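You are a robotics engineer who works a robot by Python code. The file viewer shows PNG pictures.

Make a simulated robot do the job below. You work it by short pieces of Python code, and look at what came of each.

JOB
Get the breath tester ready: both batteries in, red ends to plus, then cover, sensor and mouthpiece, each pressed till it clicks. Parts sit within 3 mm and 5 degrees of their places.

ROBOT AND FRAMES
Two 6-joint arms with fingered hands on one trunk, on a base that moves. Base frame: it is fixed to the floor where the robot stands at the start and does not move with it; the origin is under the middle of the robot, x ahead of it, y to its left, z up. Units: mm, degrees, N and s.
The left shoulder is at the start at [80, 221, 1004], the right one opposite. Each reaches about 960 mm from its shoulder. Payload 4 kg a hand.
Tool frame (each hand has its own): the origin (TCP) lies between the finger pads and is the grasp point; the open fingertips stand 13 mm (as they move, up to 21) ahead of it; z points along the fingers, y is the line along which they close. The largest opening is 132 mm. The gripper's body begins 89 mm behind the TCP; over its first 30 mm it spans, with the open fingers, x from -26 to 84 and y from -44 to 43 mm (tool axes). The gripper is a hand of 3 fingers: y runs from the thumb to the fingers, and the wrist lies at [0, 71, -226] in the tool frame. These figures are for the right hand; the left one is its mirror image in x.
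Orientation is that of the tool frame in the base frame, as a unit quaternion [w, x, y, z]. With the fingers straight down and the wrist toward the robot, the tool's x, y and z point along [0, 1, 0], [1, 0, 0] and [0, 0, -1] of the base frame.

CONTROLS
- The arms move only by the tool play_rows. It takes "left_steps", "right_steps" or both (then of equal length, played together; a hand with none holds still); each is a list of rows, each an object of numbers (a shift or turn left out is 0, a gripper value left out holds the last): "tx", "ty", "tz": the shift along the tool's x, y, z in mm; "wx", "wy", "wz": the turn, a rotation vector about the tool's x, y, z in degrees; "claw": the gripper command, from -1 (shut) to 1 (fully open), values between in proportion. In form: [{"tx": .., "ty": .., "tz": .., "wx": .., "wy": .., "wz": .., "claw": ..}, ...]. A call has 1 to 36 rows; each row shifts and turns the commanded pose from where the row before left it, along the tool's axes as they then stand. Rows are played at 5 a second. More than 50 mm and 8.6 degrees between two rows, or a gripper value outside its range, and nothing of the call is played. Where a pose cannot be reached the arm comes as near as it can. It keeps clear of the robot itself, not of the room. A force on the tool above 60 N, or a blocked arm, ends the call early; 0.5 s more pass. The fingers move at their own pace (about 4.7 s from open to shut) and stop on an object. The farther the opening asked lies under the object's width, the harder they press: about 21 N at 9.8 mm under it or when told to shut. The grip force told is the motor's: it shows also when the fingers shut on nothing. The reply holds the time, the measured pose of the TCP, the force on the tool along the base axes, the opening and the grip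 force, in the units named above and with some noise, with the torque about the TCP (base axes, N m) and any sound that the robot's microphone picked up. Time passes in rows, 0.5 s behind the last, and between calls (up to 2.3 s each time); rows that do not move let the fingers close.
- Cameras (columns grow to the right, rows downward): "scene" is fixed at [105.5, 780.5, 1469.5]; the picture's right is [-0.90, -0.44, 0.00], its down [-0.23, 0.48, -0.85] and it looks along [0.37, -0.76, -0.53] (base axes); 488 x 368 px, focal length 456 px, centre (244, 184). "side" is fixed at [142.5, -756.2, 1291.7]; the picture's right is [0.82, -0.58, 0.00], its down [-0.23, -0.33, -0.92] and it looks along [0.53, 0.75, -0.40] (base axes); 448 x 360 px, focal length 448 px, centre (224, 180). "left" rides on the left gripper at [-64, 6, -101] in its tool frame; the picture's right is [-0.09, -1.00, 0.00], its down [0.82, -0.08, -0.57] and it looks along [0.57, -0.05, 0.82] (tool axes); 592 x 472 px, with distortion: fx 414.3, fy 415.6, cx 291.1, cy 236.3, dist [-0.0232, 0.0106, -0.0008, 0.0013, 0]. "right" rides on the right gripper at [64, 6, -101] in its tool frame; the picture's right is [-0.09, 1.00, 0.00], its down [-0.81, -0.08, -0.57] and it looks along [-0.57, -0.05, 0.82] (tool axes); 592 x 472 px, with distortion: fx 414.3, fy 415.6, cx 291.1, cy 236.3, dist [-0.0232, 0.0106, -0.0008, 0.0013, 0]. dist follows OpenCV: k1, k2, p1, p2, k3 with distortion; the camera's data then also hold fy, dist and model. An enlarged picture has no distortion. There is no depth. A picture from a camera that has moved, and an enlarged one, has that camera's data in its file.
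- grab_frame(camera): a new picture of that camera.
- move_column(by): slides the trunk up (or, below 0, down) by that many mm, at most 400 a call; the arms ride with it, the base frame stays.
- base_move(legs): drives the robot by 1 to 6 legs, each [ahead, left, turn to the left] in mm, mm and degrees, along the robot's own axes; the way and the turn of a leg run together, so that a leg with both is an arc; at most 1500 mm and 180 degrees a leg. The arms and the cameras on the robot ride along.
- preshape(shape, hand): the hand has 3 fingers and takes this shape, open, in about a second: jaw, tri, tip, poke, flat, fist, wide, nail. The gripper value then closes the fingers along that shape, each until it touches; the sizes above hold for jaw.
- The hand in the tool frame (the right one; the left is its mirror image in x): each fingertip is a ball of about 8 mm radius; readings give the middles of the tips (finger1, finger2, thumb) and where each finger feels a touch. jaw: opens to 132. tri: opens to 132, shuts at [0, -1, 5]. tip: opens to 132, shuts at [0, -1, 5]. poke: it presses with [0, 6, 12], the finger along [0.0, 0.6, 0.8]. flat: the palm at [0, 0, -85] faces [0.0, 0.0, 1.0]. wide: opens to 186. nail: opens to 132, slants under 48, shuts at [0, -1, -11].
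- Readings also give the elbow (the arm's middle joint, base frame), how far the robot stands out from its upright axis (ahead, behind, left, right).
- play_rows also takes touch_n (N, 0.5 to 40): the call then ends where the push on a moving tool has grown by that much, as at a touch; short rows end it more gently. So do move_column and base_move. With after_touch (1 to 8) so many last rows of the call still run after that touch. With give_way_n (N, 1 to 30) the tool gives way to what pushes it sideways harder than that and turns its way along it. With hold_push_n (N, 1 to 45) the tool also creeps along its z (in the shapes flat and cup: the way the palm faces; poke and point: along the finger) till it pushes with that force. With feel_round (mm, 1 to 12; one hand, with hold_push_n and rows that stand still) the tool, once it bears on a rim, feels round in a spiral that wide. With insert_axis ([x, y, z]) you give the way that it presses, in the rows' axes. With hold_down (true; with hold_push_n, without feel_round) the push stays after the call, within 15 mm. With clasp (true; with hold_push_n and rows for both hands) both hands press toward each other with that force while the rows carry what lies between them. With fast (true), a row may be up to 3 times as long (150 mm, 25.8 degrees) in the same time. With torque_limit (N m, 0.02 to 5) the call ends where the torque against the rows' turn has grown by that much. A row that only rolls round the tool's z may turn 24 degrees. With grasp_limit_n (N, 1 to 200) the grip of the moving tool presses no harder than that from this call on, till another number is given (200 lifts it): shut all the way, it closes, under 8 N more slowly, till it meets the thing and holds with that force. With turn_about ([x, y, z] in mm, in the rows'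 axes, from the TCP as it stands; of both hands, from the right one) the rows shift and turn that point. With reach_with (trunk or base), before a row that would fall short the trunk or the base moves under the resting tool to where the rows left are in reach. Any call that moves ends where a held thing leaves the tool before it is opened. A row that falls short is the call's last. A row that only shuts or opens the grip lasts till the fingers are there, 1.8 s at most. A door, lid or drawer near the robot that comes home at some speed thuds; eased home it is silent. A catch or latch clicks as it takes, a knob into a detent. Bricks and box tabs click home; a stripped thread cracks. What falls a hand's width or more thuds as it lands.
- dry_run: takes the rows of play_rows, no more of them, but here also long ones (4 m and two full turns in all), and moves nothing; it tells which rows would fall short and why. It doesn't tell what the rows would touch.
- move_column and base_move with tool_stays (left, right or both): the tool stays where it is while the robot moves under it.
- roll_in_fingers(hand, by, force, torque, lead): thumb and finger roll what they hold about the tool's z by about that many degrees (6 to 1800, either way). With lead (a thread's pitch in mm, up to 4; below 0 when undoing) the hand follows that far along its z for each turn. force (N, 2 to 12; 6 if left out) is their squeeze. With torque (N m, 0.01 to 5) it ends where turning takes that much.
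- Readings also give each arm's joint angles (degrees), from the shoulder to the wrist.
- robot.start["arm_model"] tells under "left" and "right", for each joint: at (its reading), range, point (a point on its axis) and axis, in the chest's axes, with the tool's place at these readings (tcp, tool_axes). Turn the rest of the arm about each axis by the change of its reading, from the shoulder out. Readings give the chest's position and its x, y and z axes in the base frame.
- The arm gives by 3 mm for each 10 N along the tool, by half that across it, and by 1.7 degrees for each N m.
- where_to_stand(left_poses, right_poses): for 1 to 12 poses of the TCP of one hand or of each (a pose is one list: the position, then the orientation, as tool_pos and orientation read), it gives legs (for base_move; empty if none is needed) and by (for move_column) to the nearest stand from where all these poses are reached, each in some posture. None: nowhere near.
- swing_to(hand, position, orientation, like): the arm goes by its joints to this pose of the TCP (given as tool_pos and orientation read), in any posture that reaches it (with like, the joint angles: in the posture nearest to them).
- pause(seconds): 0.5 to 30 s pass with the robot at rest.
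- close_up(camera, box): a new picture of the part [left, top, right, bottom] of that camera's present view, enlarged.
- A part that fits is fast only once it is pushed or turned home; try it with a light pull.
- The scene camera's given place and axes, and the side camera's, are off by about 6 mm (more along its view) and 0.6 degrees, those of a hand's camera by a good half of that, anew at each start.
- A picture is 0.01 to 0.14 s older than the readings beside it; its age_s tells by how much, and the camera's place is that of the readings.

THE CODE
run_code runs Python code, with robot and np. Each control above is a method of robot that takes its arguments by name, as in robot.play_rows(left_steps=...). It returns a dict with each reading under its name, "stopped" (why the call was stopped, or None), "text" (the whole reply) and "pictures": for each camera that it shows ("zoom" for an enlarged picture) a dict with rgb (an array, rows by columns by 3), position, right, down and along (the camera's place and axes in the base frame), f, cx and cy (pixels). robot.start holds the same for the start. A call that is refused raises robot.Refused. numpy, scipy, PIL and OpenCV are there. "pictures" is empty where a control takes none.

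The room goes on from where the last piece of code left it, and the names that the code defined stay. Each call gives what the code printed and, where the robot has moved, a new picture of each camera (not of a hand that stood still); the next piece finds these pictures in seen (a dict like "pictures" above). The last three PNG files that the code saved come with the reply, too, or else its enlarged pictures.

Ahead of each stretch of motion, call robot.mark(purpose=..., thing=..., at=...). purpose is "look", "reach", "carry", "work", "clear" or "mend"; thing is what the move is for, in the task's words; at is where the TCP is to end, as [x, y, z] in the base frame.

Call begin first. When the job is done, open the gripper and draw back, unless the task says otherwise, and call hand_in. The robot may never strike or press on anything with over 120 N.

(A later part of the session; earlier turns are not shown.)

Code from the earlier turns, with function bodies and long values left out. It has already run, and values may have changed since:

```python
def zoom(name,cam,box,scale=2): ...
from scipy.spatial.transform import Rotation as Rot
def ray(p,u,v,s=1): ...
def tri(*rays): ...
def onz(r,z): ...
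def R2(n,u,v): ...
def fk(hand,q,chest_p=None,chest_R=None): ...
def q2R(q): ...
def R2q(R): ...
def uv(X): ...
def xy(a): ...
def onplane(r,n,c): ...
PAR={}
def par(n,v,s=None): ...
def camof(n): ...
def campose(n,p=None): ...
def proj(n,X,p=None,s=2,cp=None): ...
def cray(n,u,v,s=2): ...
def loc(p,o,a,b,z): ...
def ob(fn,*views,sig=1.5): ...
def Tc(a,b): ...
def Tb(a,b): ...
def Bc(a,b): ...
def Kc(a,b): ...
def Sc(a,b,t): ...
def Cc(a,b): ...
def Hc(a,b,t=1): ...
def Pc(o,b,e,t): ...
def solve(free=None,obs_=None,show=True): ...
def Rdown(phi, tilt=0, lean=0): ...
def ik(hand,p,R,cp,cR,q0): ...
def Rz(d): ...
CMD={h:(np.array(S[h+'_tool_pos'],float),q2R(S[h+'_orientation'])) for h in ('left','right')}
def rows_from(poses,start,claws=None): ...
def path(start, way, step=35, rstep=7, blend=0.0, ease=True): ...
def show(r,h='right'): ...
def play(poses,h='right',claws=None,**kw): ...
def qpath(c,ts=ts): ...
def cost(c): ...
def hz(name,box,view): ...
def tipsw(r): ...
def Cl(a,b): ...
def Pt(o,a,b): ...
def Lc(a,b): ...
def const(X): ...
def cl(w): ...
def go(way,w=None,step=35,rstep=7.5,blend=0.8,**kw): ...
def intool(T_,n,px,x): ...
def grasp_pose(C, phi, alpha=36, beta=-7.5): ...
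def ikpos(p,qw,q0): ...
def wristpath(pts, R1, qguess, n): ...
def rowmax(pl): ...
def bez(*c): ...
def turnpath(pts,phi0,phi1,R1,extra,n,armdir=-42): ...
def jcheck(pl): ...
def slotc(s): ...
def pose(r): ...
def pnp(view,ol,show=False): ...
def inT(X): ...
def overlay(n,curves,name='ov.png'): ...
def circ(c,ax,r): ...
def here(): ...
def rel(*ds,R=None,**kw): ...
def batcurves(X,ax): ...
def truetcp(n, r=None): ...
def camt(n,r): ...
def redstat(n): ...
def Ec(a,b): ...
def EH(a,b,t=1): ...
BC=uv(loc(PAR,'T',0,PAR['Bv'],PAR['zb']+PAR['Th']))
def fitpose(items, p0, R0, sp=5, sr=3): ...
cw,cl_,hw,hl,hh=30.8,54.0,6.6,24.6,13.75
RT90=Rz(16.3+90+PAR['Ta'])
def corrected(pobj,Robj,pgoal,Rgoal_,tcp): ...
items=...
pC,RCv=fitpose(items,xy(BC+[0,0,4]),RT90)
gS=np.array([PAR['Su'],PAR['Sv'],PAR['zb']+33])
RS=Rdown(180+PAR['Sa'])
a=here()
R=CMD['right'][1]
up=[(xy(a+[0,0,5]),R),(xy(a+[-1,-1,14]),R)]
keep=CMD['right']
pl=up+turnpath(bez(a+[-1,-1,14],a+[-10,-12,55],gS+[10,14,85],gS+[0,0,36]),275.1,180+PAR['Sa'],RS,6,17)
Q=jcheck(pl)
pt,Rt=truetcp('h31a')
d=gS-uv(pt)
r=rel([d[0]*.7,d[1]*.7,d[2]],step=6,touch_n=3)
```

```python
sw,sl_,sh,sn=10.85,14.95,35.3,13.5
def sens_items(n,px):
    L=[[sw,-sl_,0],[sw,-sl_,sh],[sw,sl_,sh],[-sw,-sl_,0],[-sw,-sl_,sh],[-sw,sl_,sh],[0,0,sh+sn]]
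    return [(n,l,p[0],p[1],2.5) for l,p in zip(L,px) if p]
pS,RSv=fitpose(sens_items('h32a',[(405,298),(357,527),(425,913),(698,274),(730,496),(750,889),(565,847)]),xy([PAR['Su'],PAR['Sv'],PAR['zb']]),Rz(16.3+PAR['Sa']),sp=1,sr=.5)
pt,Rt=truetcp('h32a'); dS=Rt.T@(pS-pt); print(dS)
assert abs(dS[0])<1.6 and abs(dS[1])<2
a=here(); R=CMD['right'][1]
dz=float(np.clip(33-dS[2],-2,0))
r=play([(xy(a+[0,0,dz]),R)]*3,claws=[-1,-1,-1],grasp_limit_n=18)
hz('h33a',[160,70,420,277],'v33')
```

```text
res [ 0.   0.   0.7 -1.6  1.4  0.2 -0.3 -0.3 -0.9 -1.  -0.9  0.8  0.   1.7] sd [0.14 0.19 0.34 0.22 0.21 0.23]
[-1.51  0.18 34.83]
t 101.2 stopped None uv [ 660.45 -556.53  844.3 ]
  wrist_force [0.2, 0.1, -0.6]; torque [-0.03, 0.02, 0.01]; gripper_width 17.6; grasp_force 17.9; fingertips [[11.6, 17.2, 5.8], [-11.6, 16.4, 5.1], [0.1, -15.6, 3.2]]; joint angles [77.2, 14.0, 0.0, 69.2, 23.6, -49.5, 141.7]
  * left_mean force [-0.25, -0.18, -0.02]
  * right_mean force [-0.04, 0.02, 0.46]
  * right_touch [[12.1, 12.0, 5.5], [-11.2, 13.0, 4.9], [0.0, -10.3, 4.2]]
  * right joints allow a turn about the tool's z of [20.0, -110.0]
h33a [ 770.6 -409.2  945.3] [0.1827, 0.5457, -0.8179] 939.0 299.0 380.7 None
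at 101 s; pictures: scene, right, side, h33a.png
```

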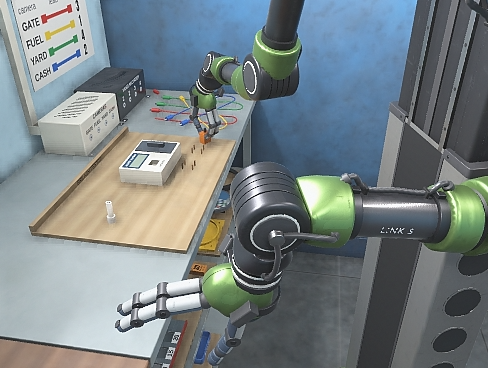

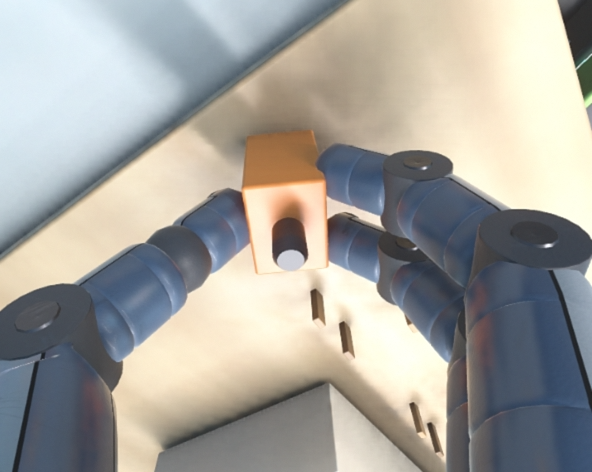

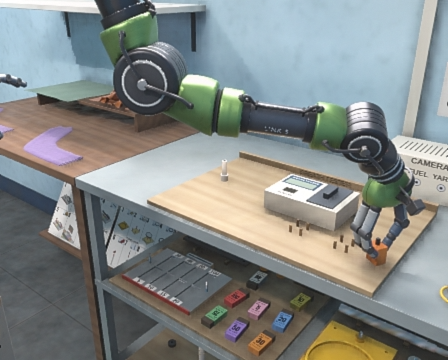

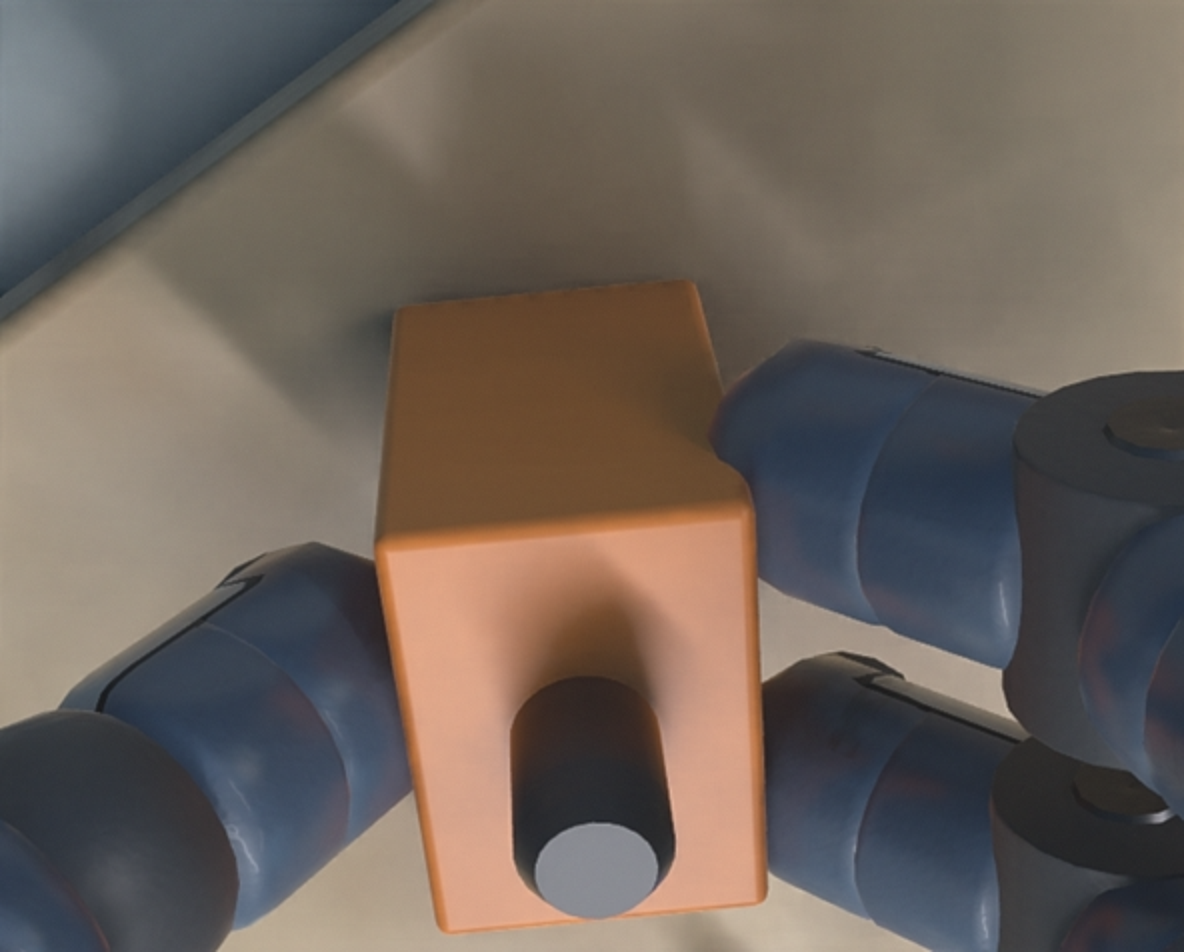

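```python
pS,RSv=fitpose(sens_items('h33a',[(394,307),(373,544),(439,936),(696,278),(755,506),(769,904),(596,870)]),xy([PAR['Su'],PAR['Sv'],PAR['zb']]),Rz(16.3+PAR['Sa']),sp=2,sr=3)
pt,Rt=truetcp('h33a'); inSp=Rt.T@(pS-pt); inSR=Rt.T@RSv; print(inSp,uv(np.degrees(Rot.from_matrix(RSv@Rz(16.3+PAR['Sa']).T).as_rotvec())))
KC=uv(loc(PAR,'T',PAR['Ku'],PAR['Kv'],PAR['zb']+PAR['Th'])); RT0=Rz(16.3+PAR['Ta'])
Rgoal=RT0@inSR.T; hovS=uv(xy(KC+[0,0,6])-Rgoal@inSp); print(KC,hovS,uv(Rgoal[:,2]))
robot.mark(purpose='carry',thing='sensor',at=list(map(float,xy(hovS-[0,0,20]))))
a=here(); R=CMD['right'][1]
pl=path(CMD['right'],[(xy(a+[0,4,66]),R),(xy(hovS+[-3,-8,18]),Rgoal),(xy(hovS),Rgoal)],step=24,blend=0.9)
Q=jcheck(pl); print([uv(p).round(0).tolist() for p,_ in pl])
r=play(pl); G34=dict(r)
hz('h34a',[60,0,480,335],'v34')
zoom('scF34','scene',[118,132,193,188])
zoom('siF34','side',[255,155,330,215])
print(proj('h34a',[f(PAR) for f in (Tc(-1,1),Lc(-1,-1),Lc(-1,1),Kc(1,-1),Kc(-1,-1))]))
```

```text
res [ 0.8 -0.3  0.6 -1.2  1.   0.3 -0.8 -0.2 -1.1 -0.6 -0.8  0.6  0.3  1.4] sd [0.15 0.2  0.35 0.25 0.23 0.25]
[-0.67 -0.27 32.2 ] [-1.78 -1.89 -0.48]
[ 745.37 -320.74  859.25] [ 746.68 -321.87  897.41] [-0.05  0.01 -1.  ]
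joints min [ 50.   1.   0.  72.  20. -67. 143.] max [ 77.  13.   0.  97.  23. -51. 147.] err 0.0 rows 15 [23.4  3. ]
[[659.0, -554.0, 855.0], [659.0, -553.0, 879.0], [660.0, -550.0, 899.0], [665.0, -537.0, 910.0], [673.0, -516.0, 911.0], [681.0, -494.0, 912.0], [689.0, -472.0, 912.0], [697.0, -451.0, 913.0], [706.0, -429.0, 913.0], [714.0, -408.0, 914.0], [722.0, -386.0, 914.0], [730.0, -365.0, 915.0], [738.0, -344.0, 915.0], [745.0, -326.0, 907.0], [747.0, -322.0, 897.0]]
t 104.8 stopped None uv [ 744.91 -321.49  897.6 ]
  wrist_force [0.1, 0.2, -1.8]; torque [0.0, 0.0, -0.02]; gripper_width 17.5; grasp_force 18.1; fingertips [[11.6, 17.2, 5.8], [-11.6, 16.4, 5.1], [0.1, -15.6, 3.2]]; joint angles [49.7, 0.5, 0.0, 95.5, 20.4, -64.7, 145.9]
  * right_touch [[12.8, 11.5, 4.9], [-11.3, 12.3, 5.6], [0.1, -9.7, 4.3]]
  * right joints allow a turn about the tool's z of [20.0, -90.0]
h34a [ 824.2 -162.7  998.9] [-0.1542, 0.5613, -0.8132] 578.4 326.6 334.8 None
[[885.36 717.48]
 [322.43 119.73]
 [463.93 735.  ]
 [514.11 361.68]
 [704.9  342.02]]
at 105 s; pictures: scene, right, side, h34a.png, scF34.png, siF34.png
```

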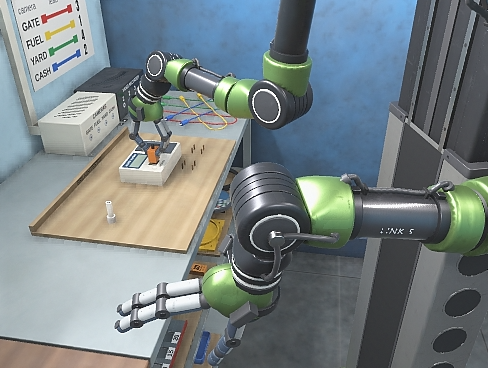

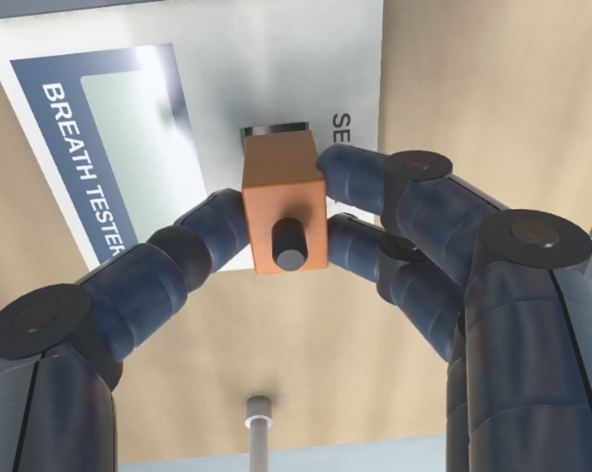

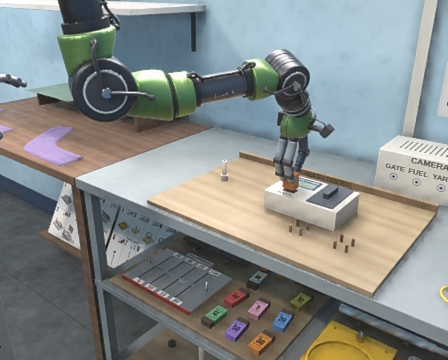

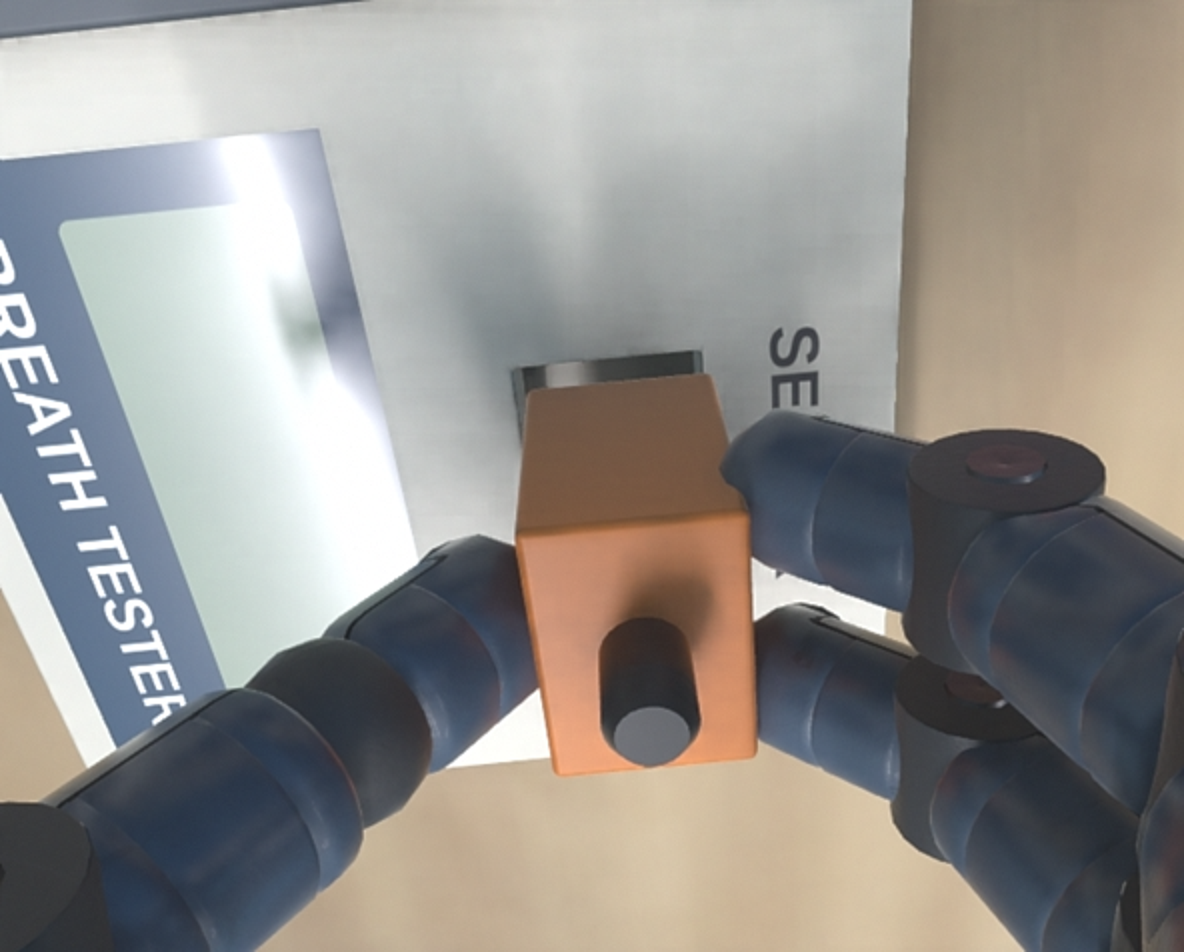

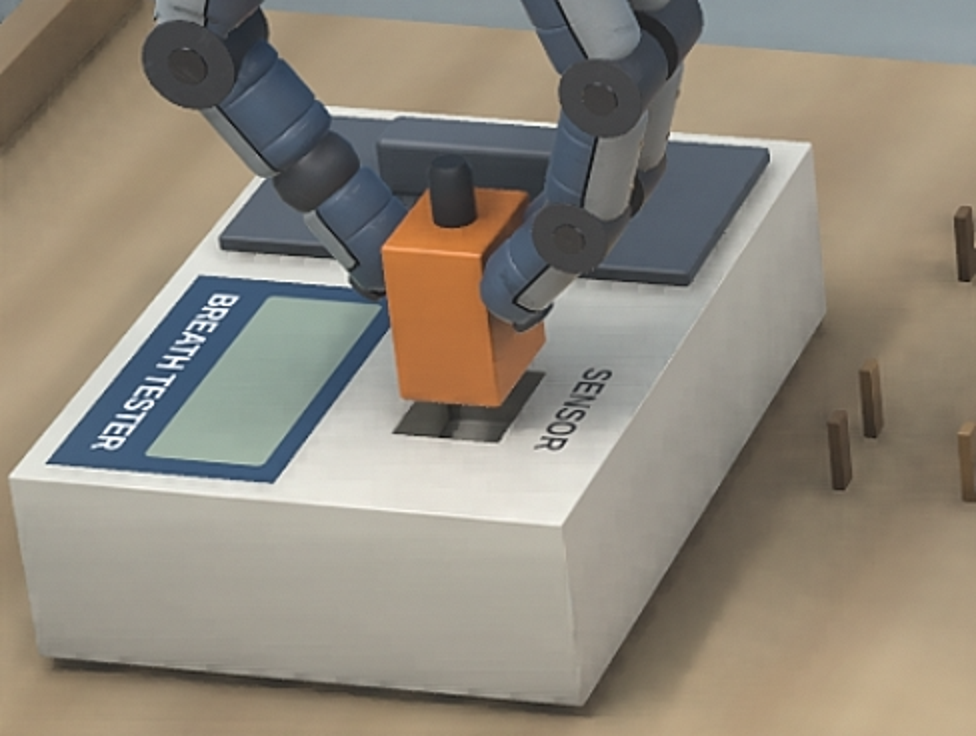

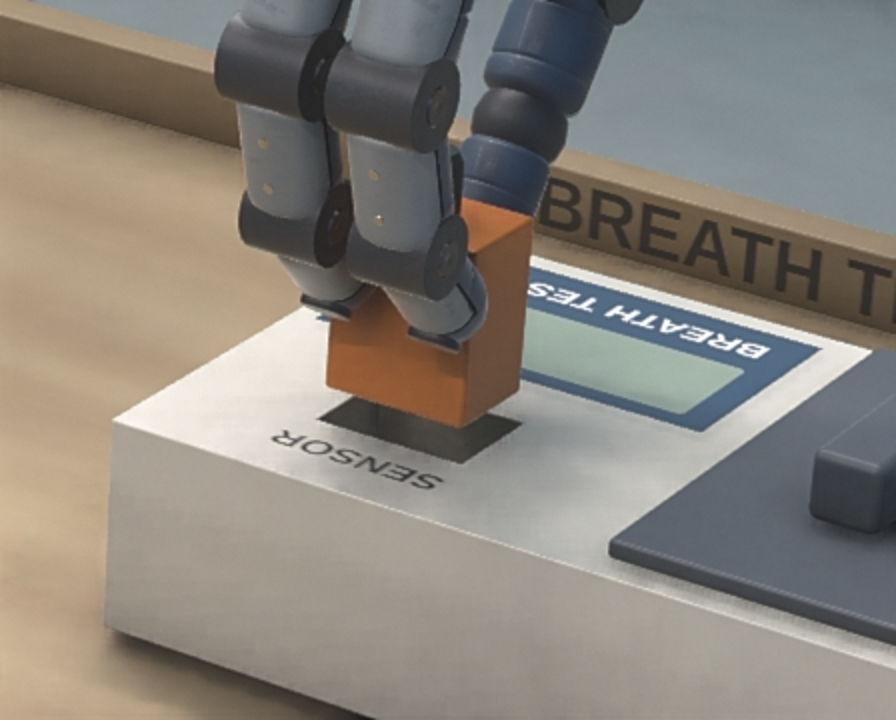

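```python
print(proj('scF34',[Kc(1,1)(PAR),Kc(-1,1)(PAR),Kc(-1,-1)(PAR)]),proj('siF34',[Kc(-1,1)(PAR),Kc(-1,-1)(PAR),Kc(1,-1)(PAR)]))
pnp('v34',[(Lc(-1,-1),'h34a',319,127),(Kc(1,-1),'h34a',511,369),(Kc(-1,-1),'h34a',703,349)])
it=sens_items('h34a',[(527,391),(515,533),(554,777),(711,372),(750,511),(758,758),(651,736)])
it2=[('scF34',[sw,sl_,0],399,399,1.5),('scF34',[-sw,sl_,0],499,407,1.5),('scF34',[sw,sl_,sh],381,247,1.5),('scF34',[-sw,sl_,sh],483,255,1.5),('scF34',[-sw,-sl_,sh],531,192,1.5),
     ('siF34',[-sw,sl_,0],325,386,1.5),('siF34',[-sw,-sl_,0],462,429,1.5),('siF34',[sw,-sl_,0],520,391,1.5),('siF34',[sw,-sl_,sh],533,217,1.5)]
for I in (it,it2,it+it2):
    pS,RSv=fitpose(I,xy(KC+[0,0,6]),RT0); print(uv(pS)-KC,uv(np.degrees(Rot.from_matrix(RSv@RT0.T).as_rotvec())))
pt,Rt=truetcp('h34a'); print(uv(pt)-here())
```

```text
[[391.17 434.25]
 [498.21 443.33]
 [547.52 371.73]] [[315.96 419.8 ]
 [460.86 464.54]
 [523.56 422.98]]
rms 0.17945067706081472
v34_t0=0.24±0.48; v34_t1=-0.81±0.50; v34_t2=0.31±0.55; v34_r0=0.05±0.19; v34_r1=0.02±0.18; v34_r2=0.00±0.17
res [ 0.2 -0.4  0.1 -0.3  0.6  0.3  0.   0.2 -0.7 -0.4 -0.7  0.2  0.5  0.5] sd [0.23 0.34 0.57 0.4  0.36 0.41]
[-1.11 -0.05  5.96] [ 0.32  0.06 -0.46]
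res [ 0.3 -0.3  0.1  0.4  0.3  0.2 -0.2  0.8 -0.1 -0.4 -1.  -0.2  0.  -0.1  0.4 -0.8  1.   0.4] sd [0.18 0.23 0.13 0.41 0.33 0.59]
[-1.38 -0.73  7.71] [ 0.38 -0.46  0.  ]
res [-0.1 -0.6 -0.5 -0.4  1.1  1.8  0.5 -0.6  0.2 -1.3  1.   1.2  1.3  1.3 -0.   0.2 -0.2  0.4 -0.8  0.5 -1.4  0.5 -1.1 -0.3 -0.7 -0.2  0.3  0.3  0.6  0.2  2.3
  1.3] sd [0.12 0.14 0.1  0.24 0.22 0.28]
[-1.26 -0.77  7.52] [ 0.63  0.05 -0.06]
[-0.99 -0.67 -0.45]
at 105 s; pictures: none, as the robot has not moved
```

```python
r=rel([1.0,0.6,-1.5],[1.0,0.6,-5.6],step=1.3,blend=0.2,touch_n=2.5)
hz('h35a',[200,100,370,236],'v35')
zoom('scF35','scene',[118,132,193,188])
zoom('siF35','side',[255,155,330,215])
```

```text
t 106.4 stopped None uv [ 747.84 -320.37  891.7 ]
  wrist_force [-0.2, 0.3, 0.0]; torque [0.04, 0.01, 0.0]; gripper_width 17.5; grasp_force 18.1; fingertips [[11.6, 17.2, 5.8], [-11.6, 16.4, 5.1], [0.1, -15.6, 3.2]]; joint angles [49.5, 0.8, 0.0, 94.2, 20.5, -63.7, 145.7]
  * right_touch [[12.0, 12.0, 4.9], [-11.1, 11.6, 4.4], [-0.5, -10.3, 3.5]]
  * right joints allow a turn about the tool's z of [20.0, -90.0]
h35a [ 825.7 -161.7  992.9] [-0.1531, 0.5621, -0.8128] 1438.7 317.5 475.0 None
at 106 s; pictures: scene, right, side, h35a.png, scF35.png, siF35.png
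```

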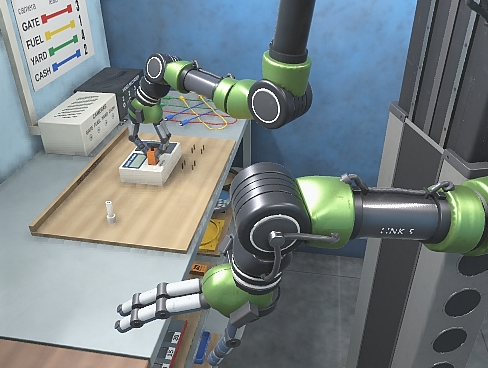

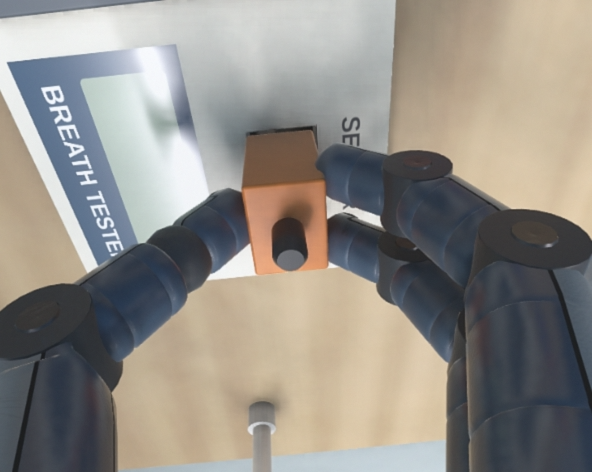

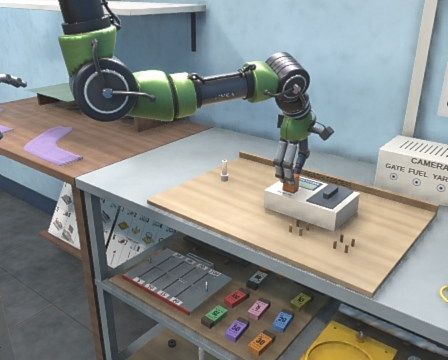

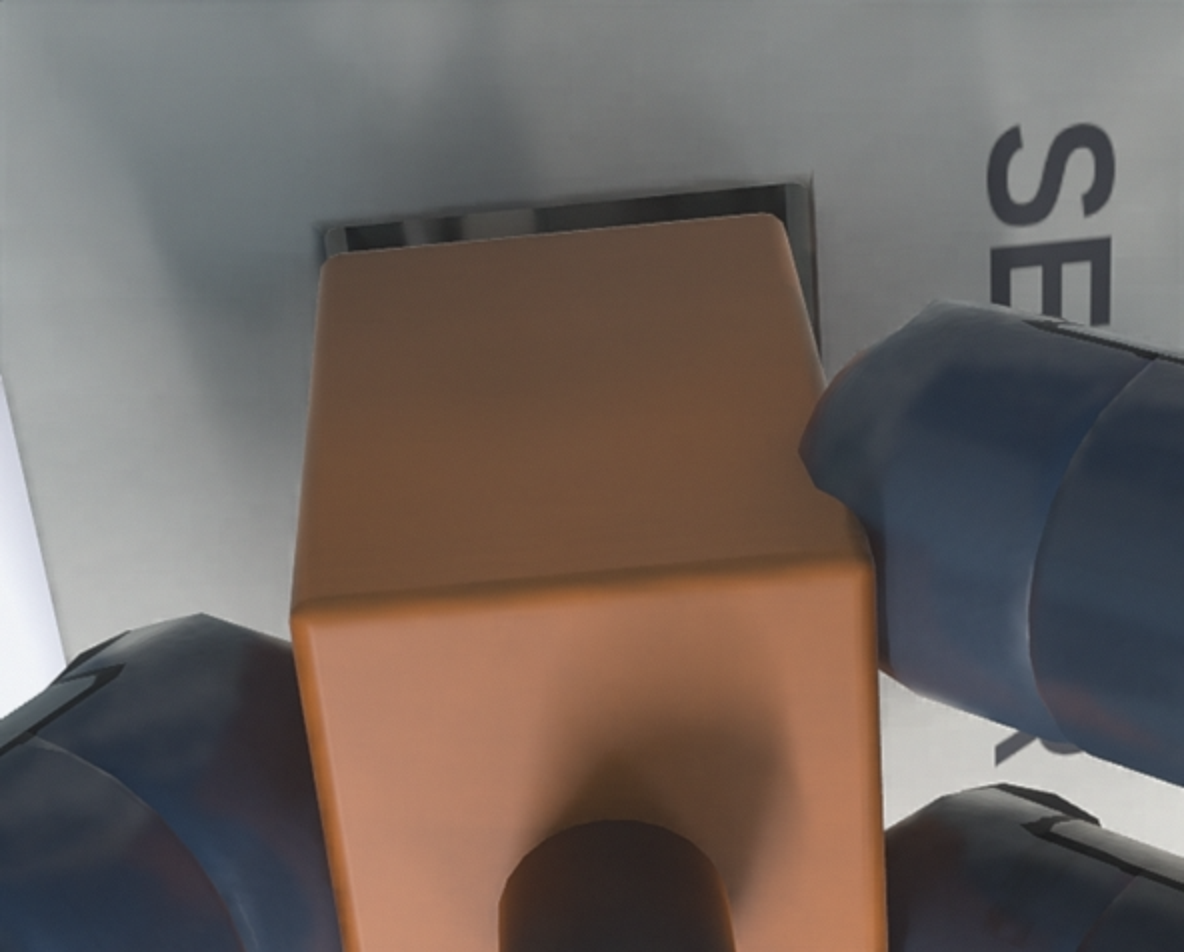

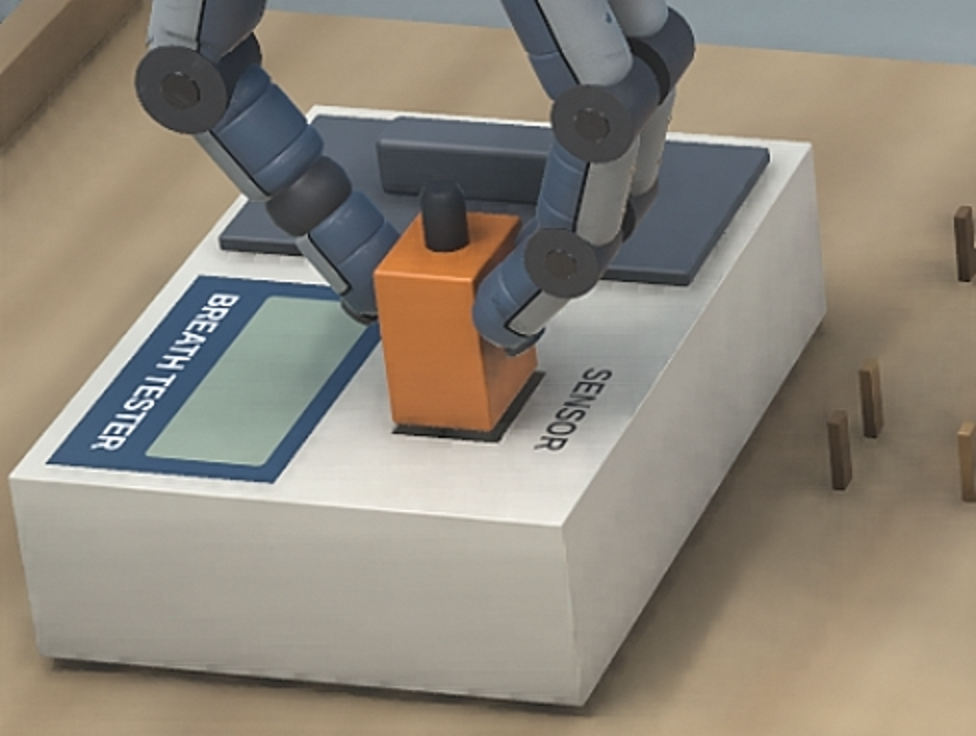

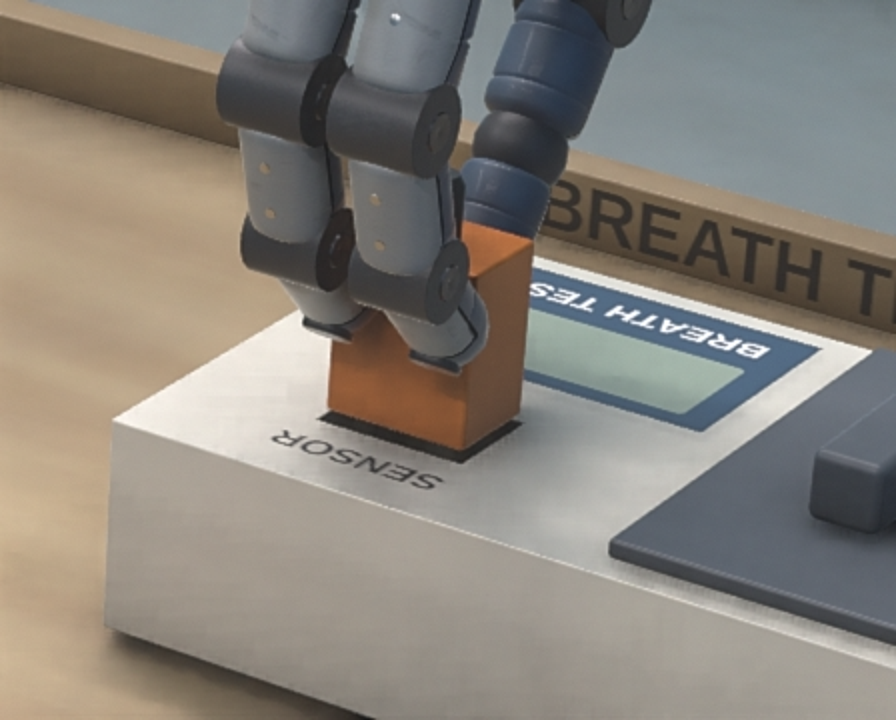

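```python
r=rel([-0.3,0.1,-1.0],[-0.3,0.1,-14],step=1.8,blend=0.2,touch_n=3)
zoom('scF36','scene',[118,132,193,188])
zoom('siF36','side',[255,155,330,215])
```

```text
t 108.1 stopped stopped in row 6 (right hand): the force on the tool changed by as much as was asked; the commanded pose now lies on the row's line, as far along as the tool got uv [ 746.83 -322.05  886.4 ]
  wrist_force [0.3, 0.5, -0.6]; torque [0.05, 0.0, -0.03]; gripper_width 16.7; grasp_force 18.2; fingertips [[12.4, 16.6, 5.0], [-12.0, 16.1, 4.9], [-0.6, -17.6, 4.3]]; joint angles [49.7, 0.7, 0.0, 93.4, 20.8, -62.9, 145.2]
  * right_touch [[12.2, 11.4, 4.7], [-11.0, 11.1, 4.5], [-0.3, -10.0, 4.1]]
  * right joints allow a turn about the tool's z of [20.0, -90.0]
  * stopped in row 6 (right hand) the force on the tool changed by as much as was asked; the commanded pose now lies on the row's line, as far along as the tool got
at 108 s; pictures: scene, right, side, scF36.png, siF36.png
```

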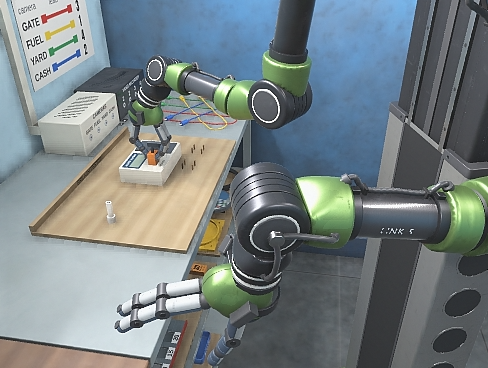

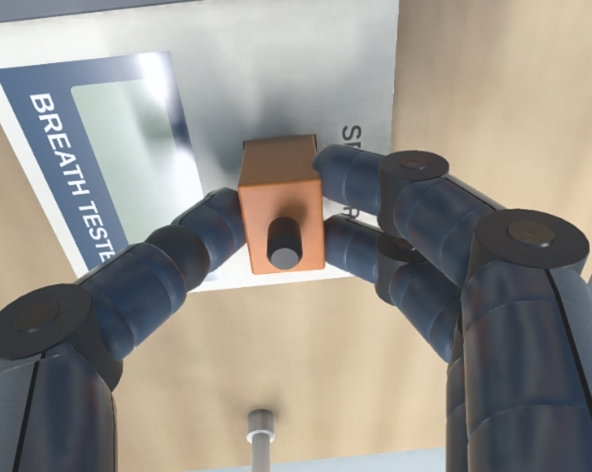

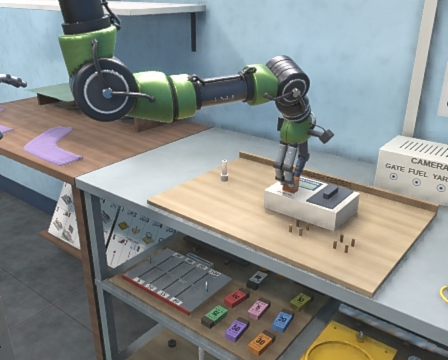

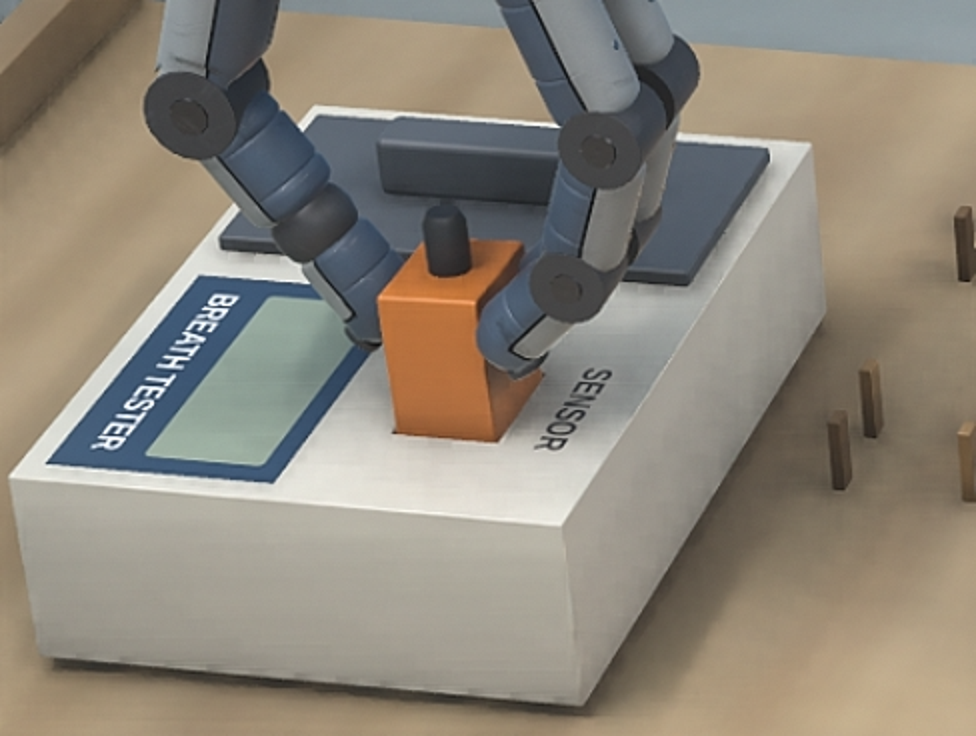

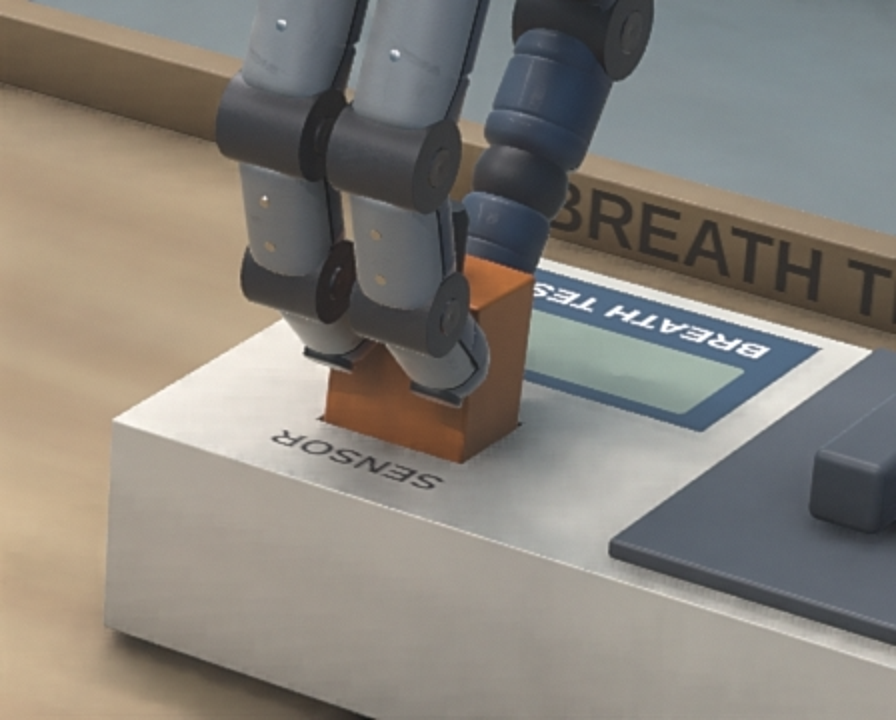

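```python
robot.mark(purpose='work',thing='sensor',at=list(map(float,xy(hovS-[0,0,21]))))
CMD['right']=(xy([747.4,-321.2,886.2]),Rgoal)
r=rel([0.4,0.3,-15.5],step=1.6,touch_n=20)
zoom('scF37','scene',[118,132,193,188])
zoom('siF37','side',[255,155,330,215])
```

```text
t 110.6 stopped None uv [ 747.32 -321.78  880.1 ]
  wrist_force [-2.9, -1.3, 15.7]; torque [-0.03, 0.09, 0.0]; gripper_width 17.4; grasp_force 17.8; fingertips [[12.2, 15.4, 5.8], [-12.0, 16.1, 4.9], [-0.6, -17.6, 4.3]]; joint angles [49.4, 0.9, 0.0, 91.7, 20.8, -61.2, 144.8]
  * right_touch [[11.5, 10.7, 4.9], [-10.9, 10.4, 5.5], [-0.3, -10.7, 4.6]]
  * right joints allow a turn about the tool's z of [20.0, -100.0]
at 111 s; pictures: scene, right, side, scF37.png, siF37.png
```

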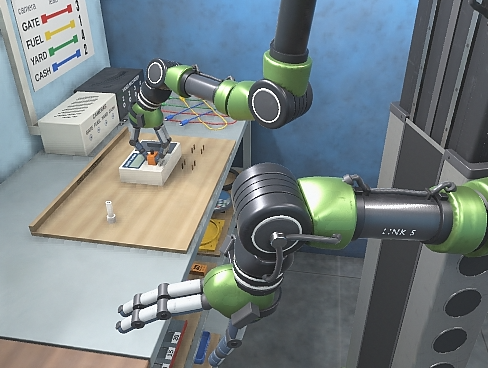

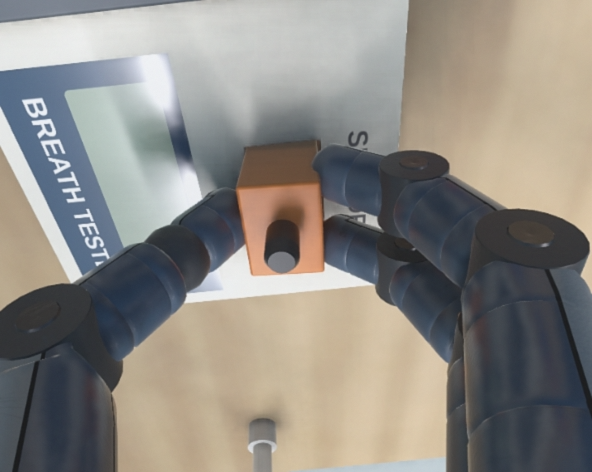

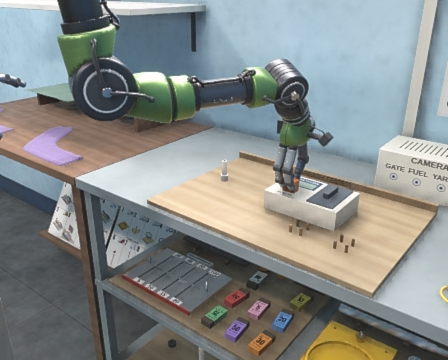

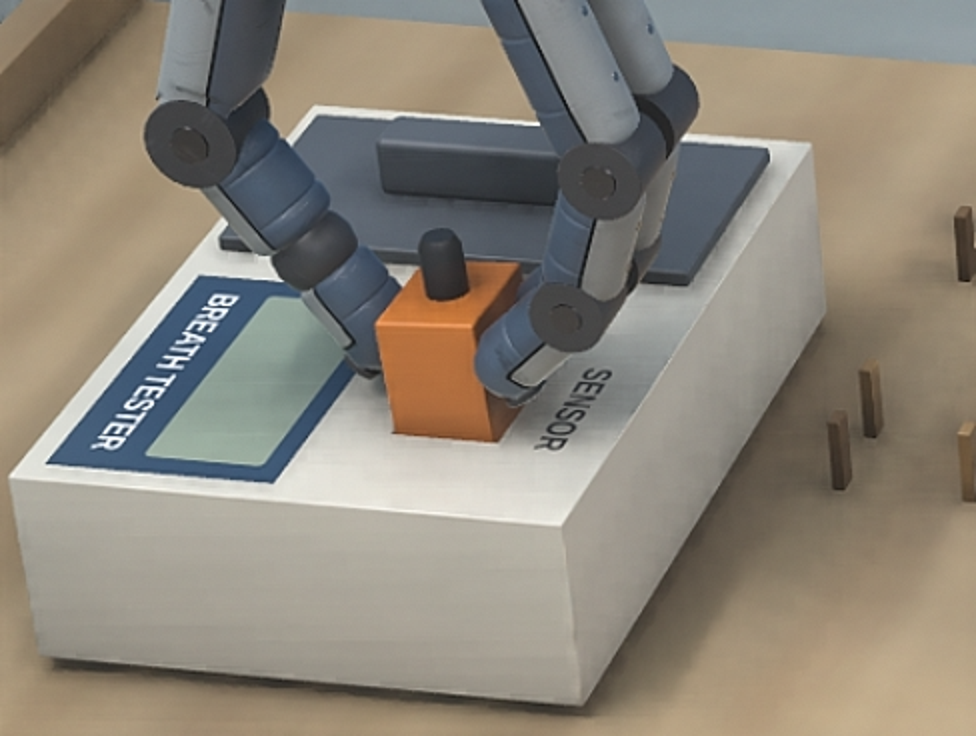

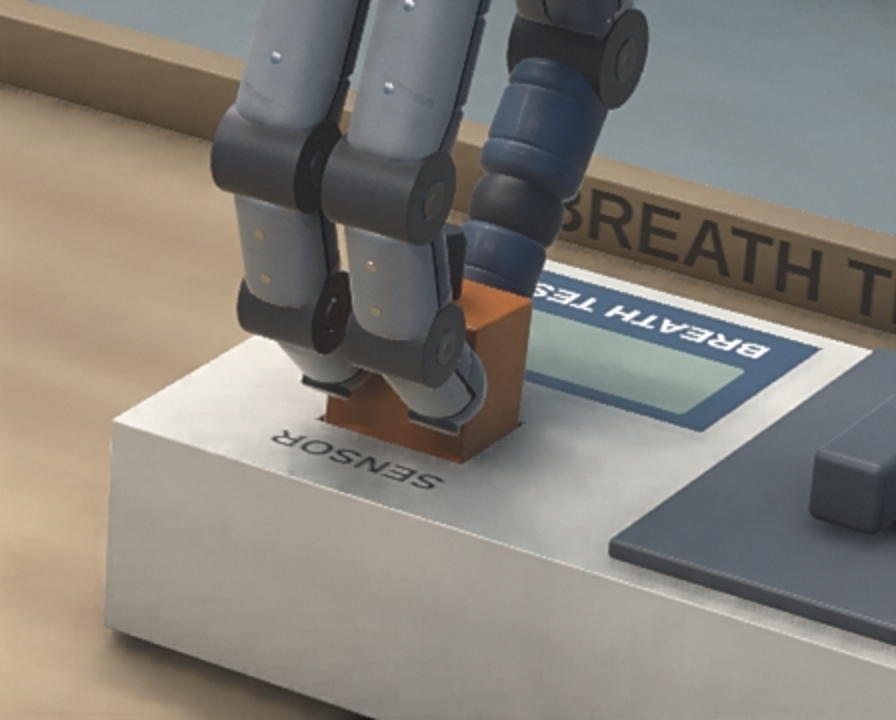

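```python
it2=[('scF37',[sw,sl_,sh],374,321,1.5),('scF37',[-sw,sl_,sh],474,326,1.5),('scF37',[-sw,-sl_,sh],522,264,1.5),('scF37',[0,0,sh+sn],439,234,2),('siF37',[sw,-sl_,sh],533,299,1.5)]
pS,RSv=fitpose(it2,xy(KC+[0,0,-10]),RT0); print(uv(pS)-KC,uv(np.degrees(Rot.from_matrix(RSv@RT0.T).as_rotvec())))
r=rel([-1.3,0,-2],[-1.3,0,-7],step=1.3,blend=0.2,touch_n=14)
zoom('scF38','scene',[118,132,193,188])
zoom('siF38','side',[255,155,330,215])
```

```text
res [-0.2  0.2 -0.1  0.1 -0.1 -0.1  0.5 -0.2  0.1 -0.1] sd [0.57 0.54 0.2  0.72 0.77 0.81]
[ 0.64  0.99 -9.28] [1.98 1.95 0.22]
t 112.2 stopped None uv [ 747.6  -319.78  874.6 ]
  wrist_force [-2.9, 0.2, 21.8]; torque [-0.09, 0.08, 0.01]; gripper_width 19.0; grasp_force 17.8; fingertips [[11.4, 18.4, 4.7], [-12.3, 18.3, 4.4], [1.2, -14.4, 3.6]]; joint angles [49.4, 1.0, 0.0, 90.8, 21.1, -60.2, 144.4]
  * right_touch [[11.9, 13.2, 5.2], [-11.3, 12.4, 5.0], [-0.2, -9.2, 3.3]]
  * right joints allow a turn about the tool's z of [20.0, -100.0]
  * heard snap
at 112 s; pictures: scene, right, side, scF38.png, siF38.png
```

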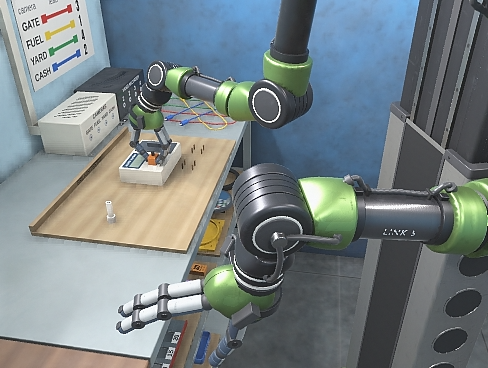

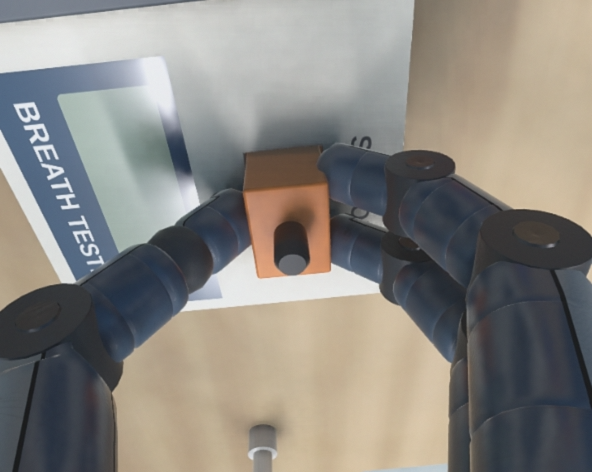

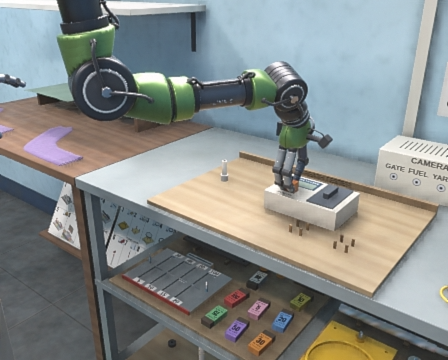

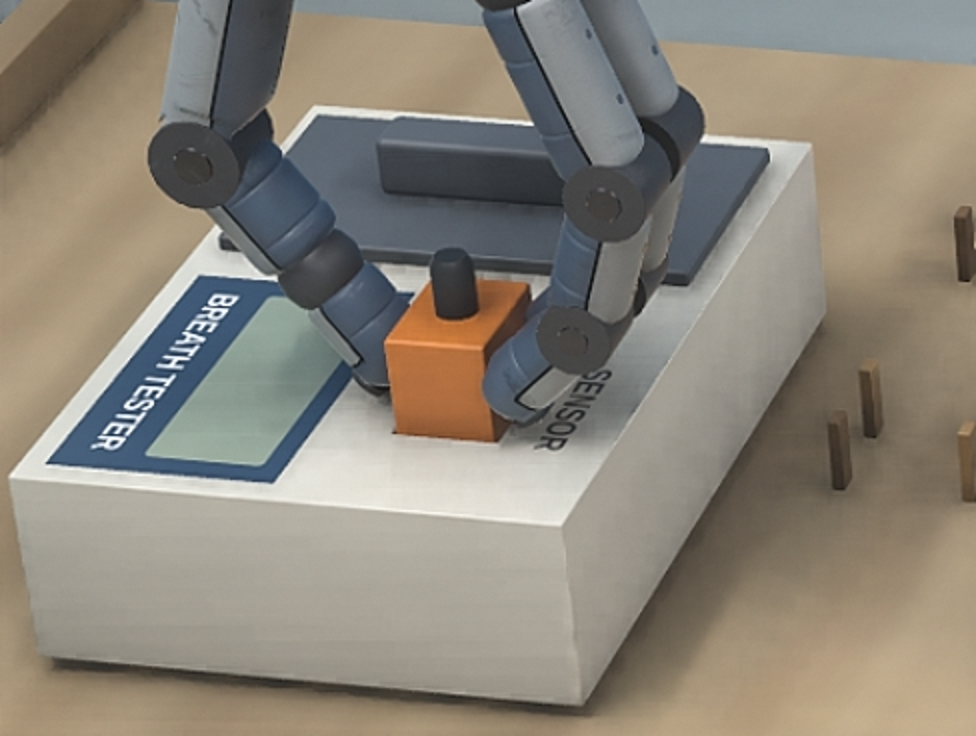

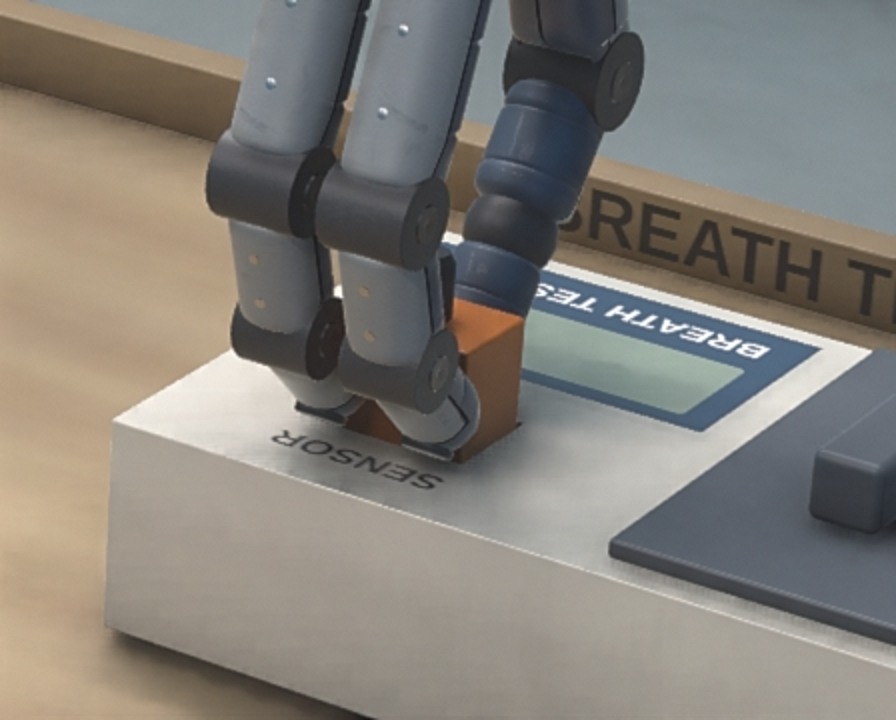

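```python
a=here(); R=CMD['right'][1]; print(a)
pl=[(xy(a+[0,0,z]),R) for z in (4,8,11,12.6,12.6,12.6)]
r=play(pl)
zoom('scF39','scene',[118,132,193,188])
hz('h39m',[215,395,312,472],'v39')
zoom('scM39','scene',[75,180,150,236])
def mcurves(p,R=np.eye(3)): return [circ(p,R[:,2],10.3),circ(p+15.85*R[:,2],R[:,2],10.3),circ(p+15.85*R[:,2],R[:,2],6.6),circ(p+54.8*R[:,2],R[:,2],6.6),circ(p+54.8*R[:,2],R[:,2],4.1)]
MB=xy([PAR['Mu'],PAR['Mv'],PAR['zb']])
overlay('scM39',mcurves(MB),'scM39.png'); overlay('h1d',mcurves(MB),'ov1.png')
```

```text
[ 746.5 -320.9  863.7]
t 113.5 stopped None uv [ 747.42 -320.04  876.3 ]
  wrist_force [-0.6, 0.3, -2.3]; torque [0.01, 0.02, 0.01]; gripper_width 17.6; grasp_force 17.9; fingertips [[11.4, 18.4, 4.7], [-12.6, 16.6, 4.9], [0.5, -15.9, 2.7]]; joint angles [49.5, 0.7, 0.0, 91.7, 21.0, -61.3, 144.7]
  * left_mean force [0.16, -0.34, 0.18]
  * right_mean force [0.18, 0.55, -1.43]
  * right_touch [[12.1, 11.7, 5.3], [-10.4, 11.7, 4.2], [-0.4, -10.3, 3.4]]
  * right joints allow a turn about the tool's z of [20.0, -100.0]
h39m [ 825.2 -161.1  977.2] [-0.1544, 0.5618, -0.8127] 2506.3 465.4 -959.8 None
at 114 s; pictures: scene, side, h39m.png, scM39.png, ov1.png
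```

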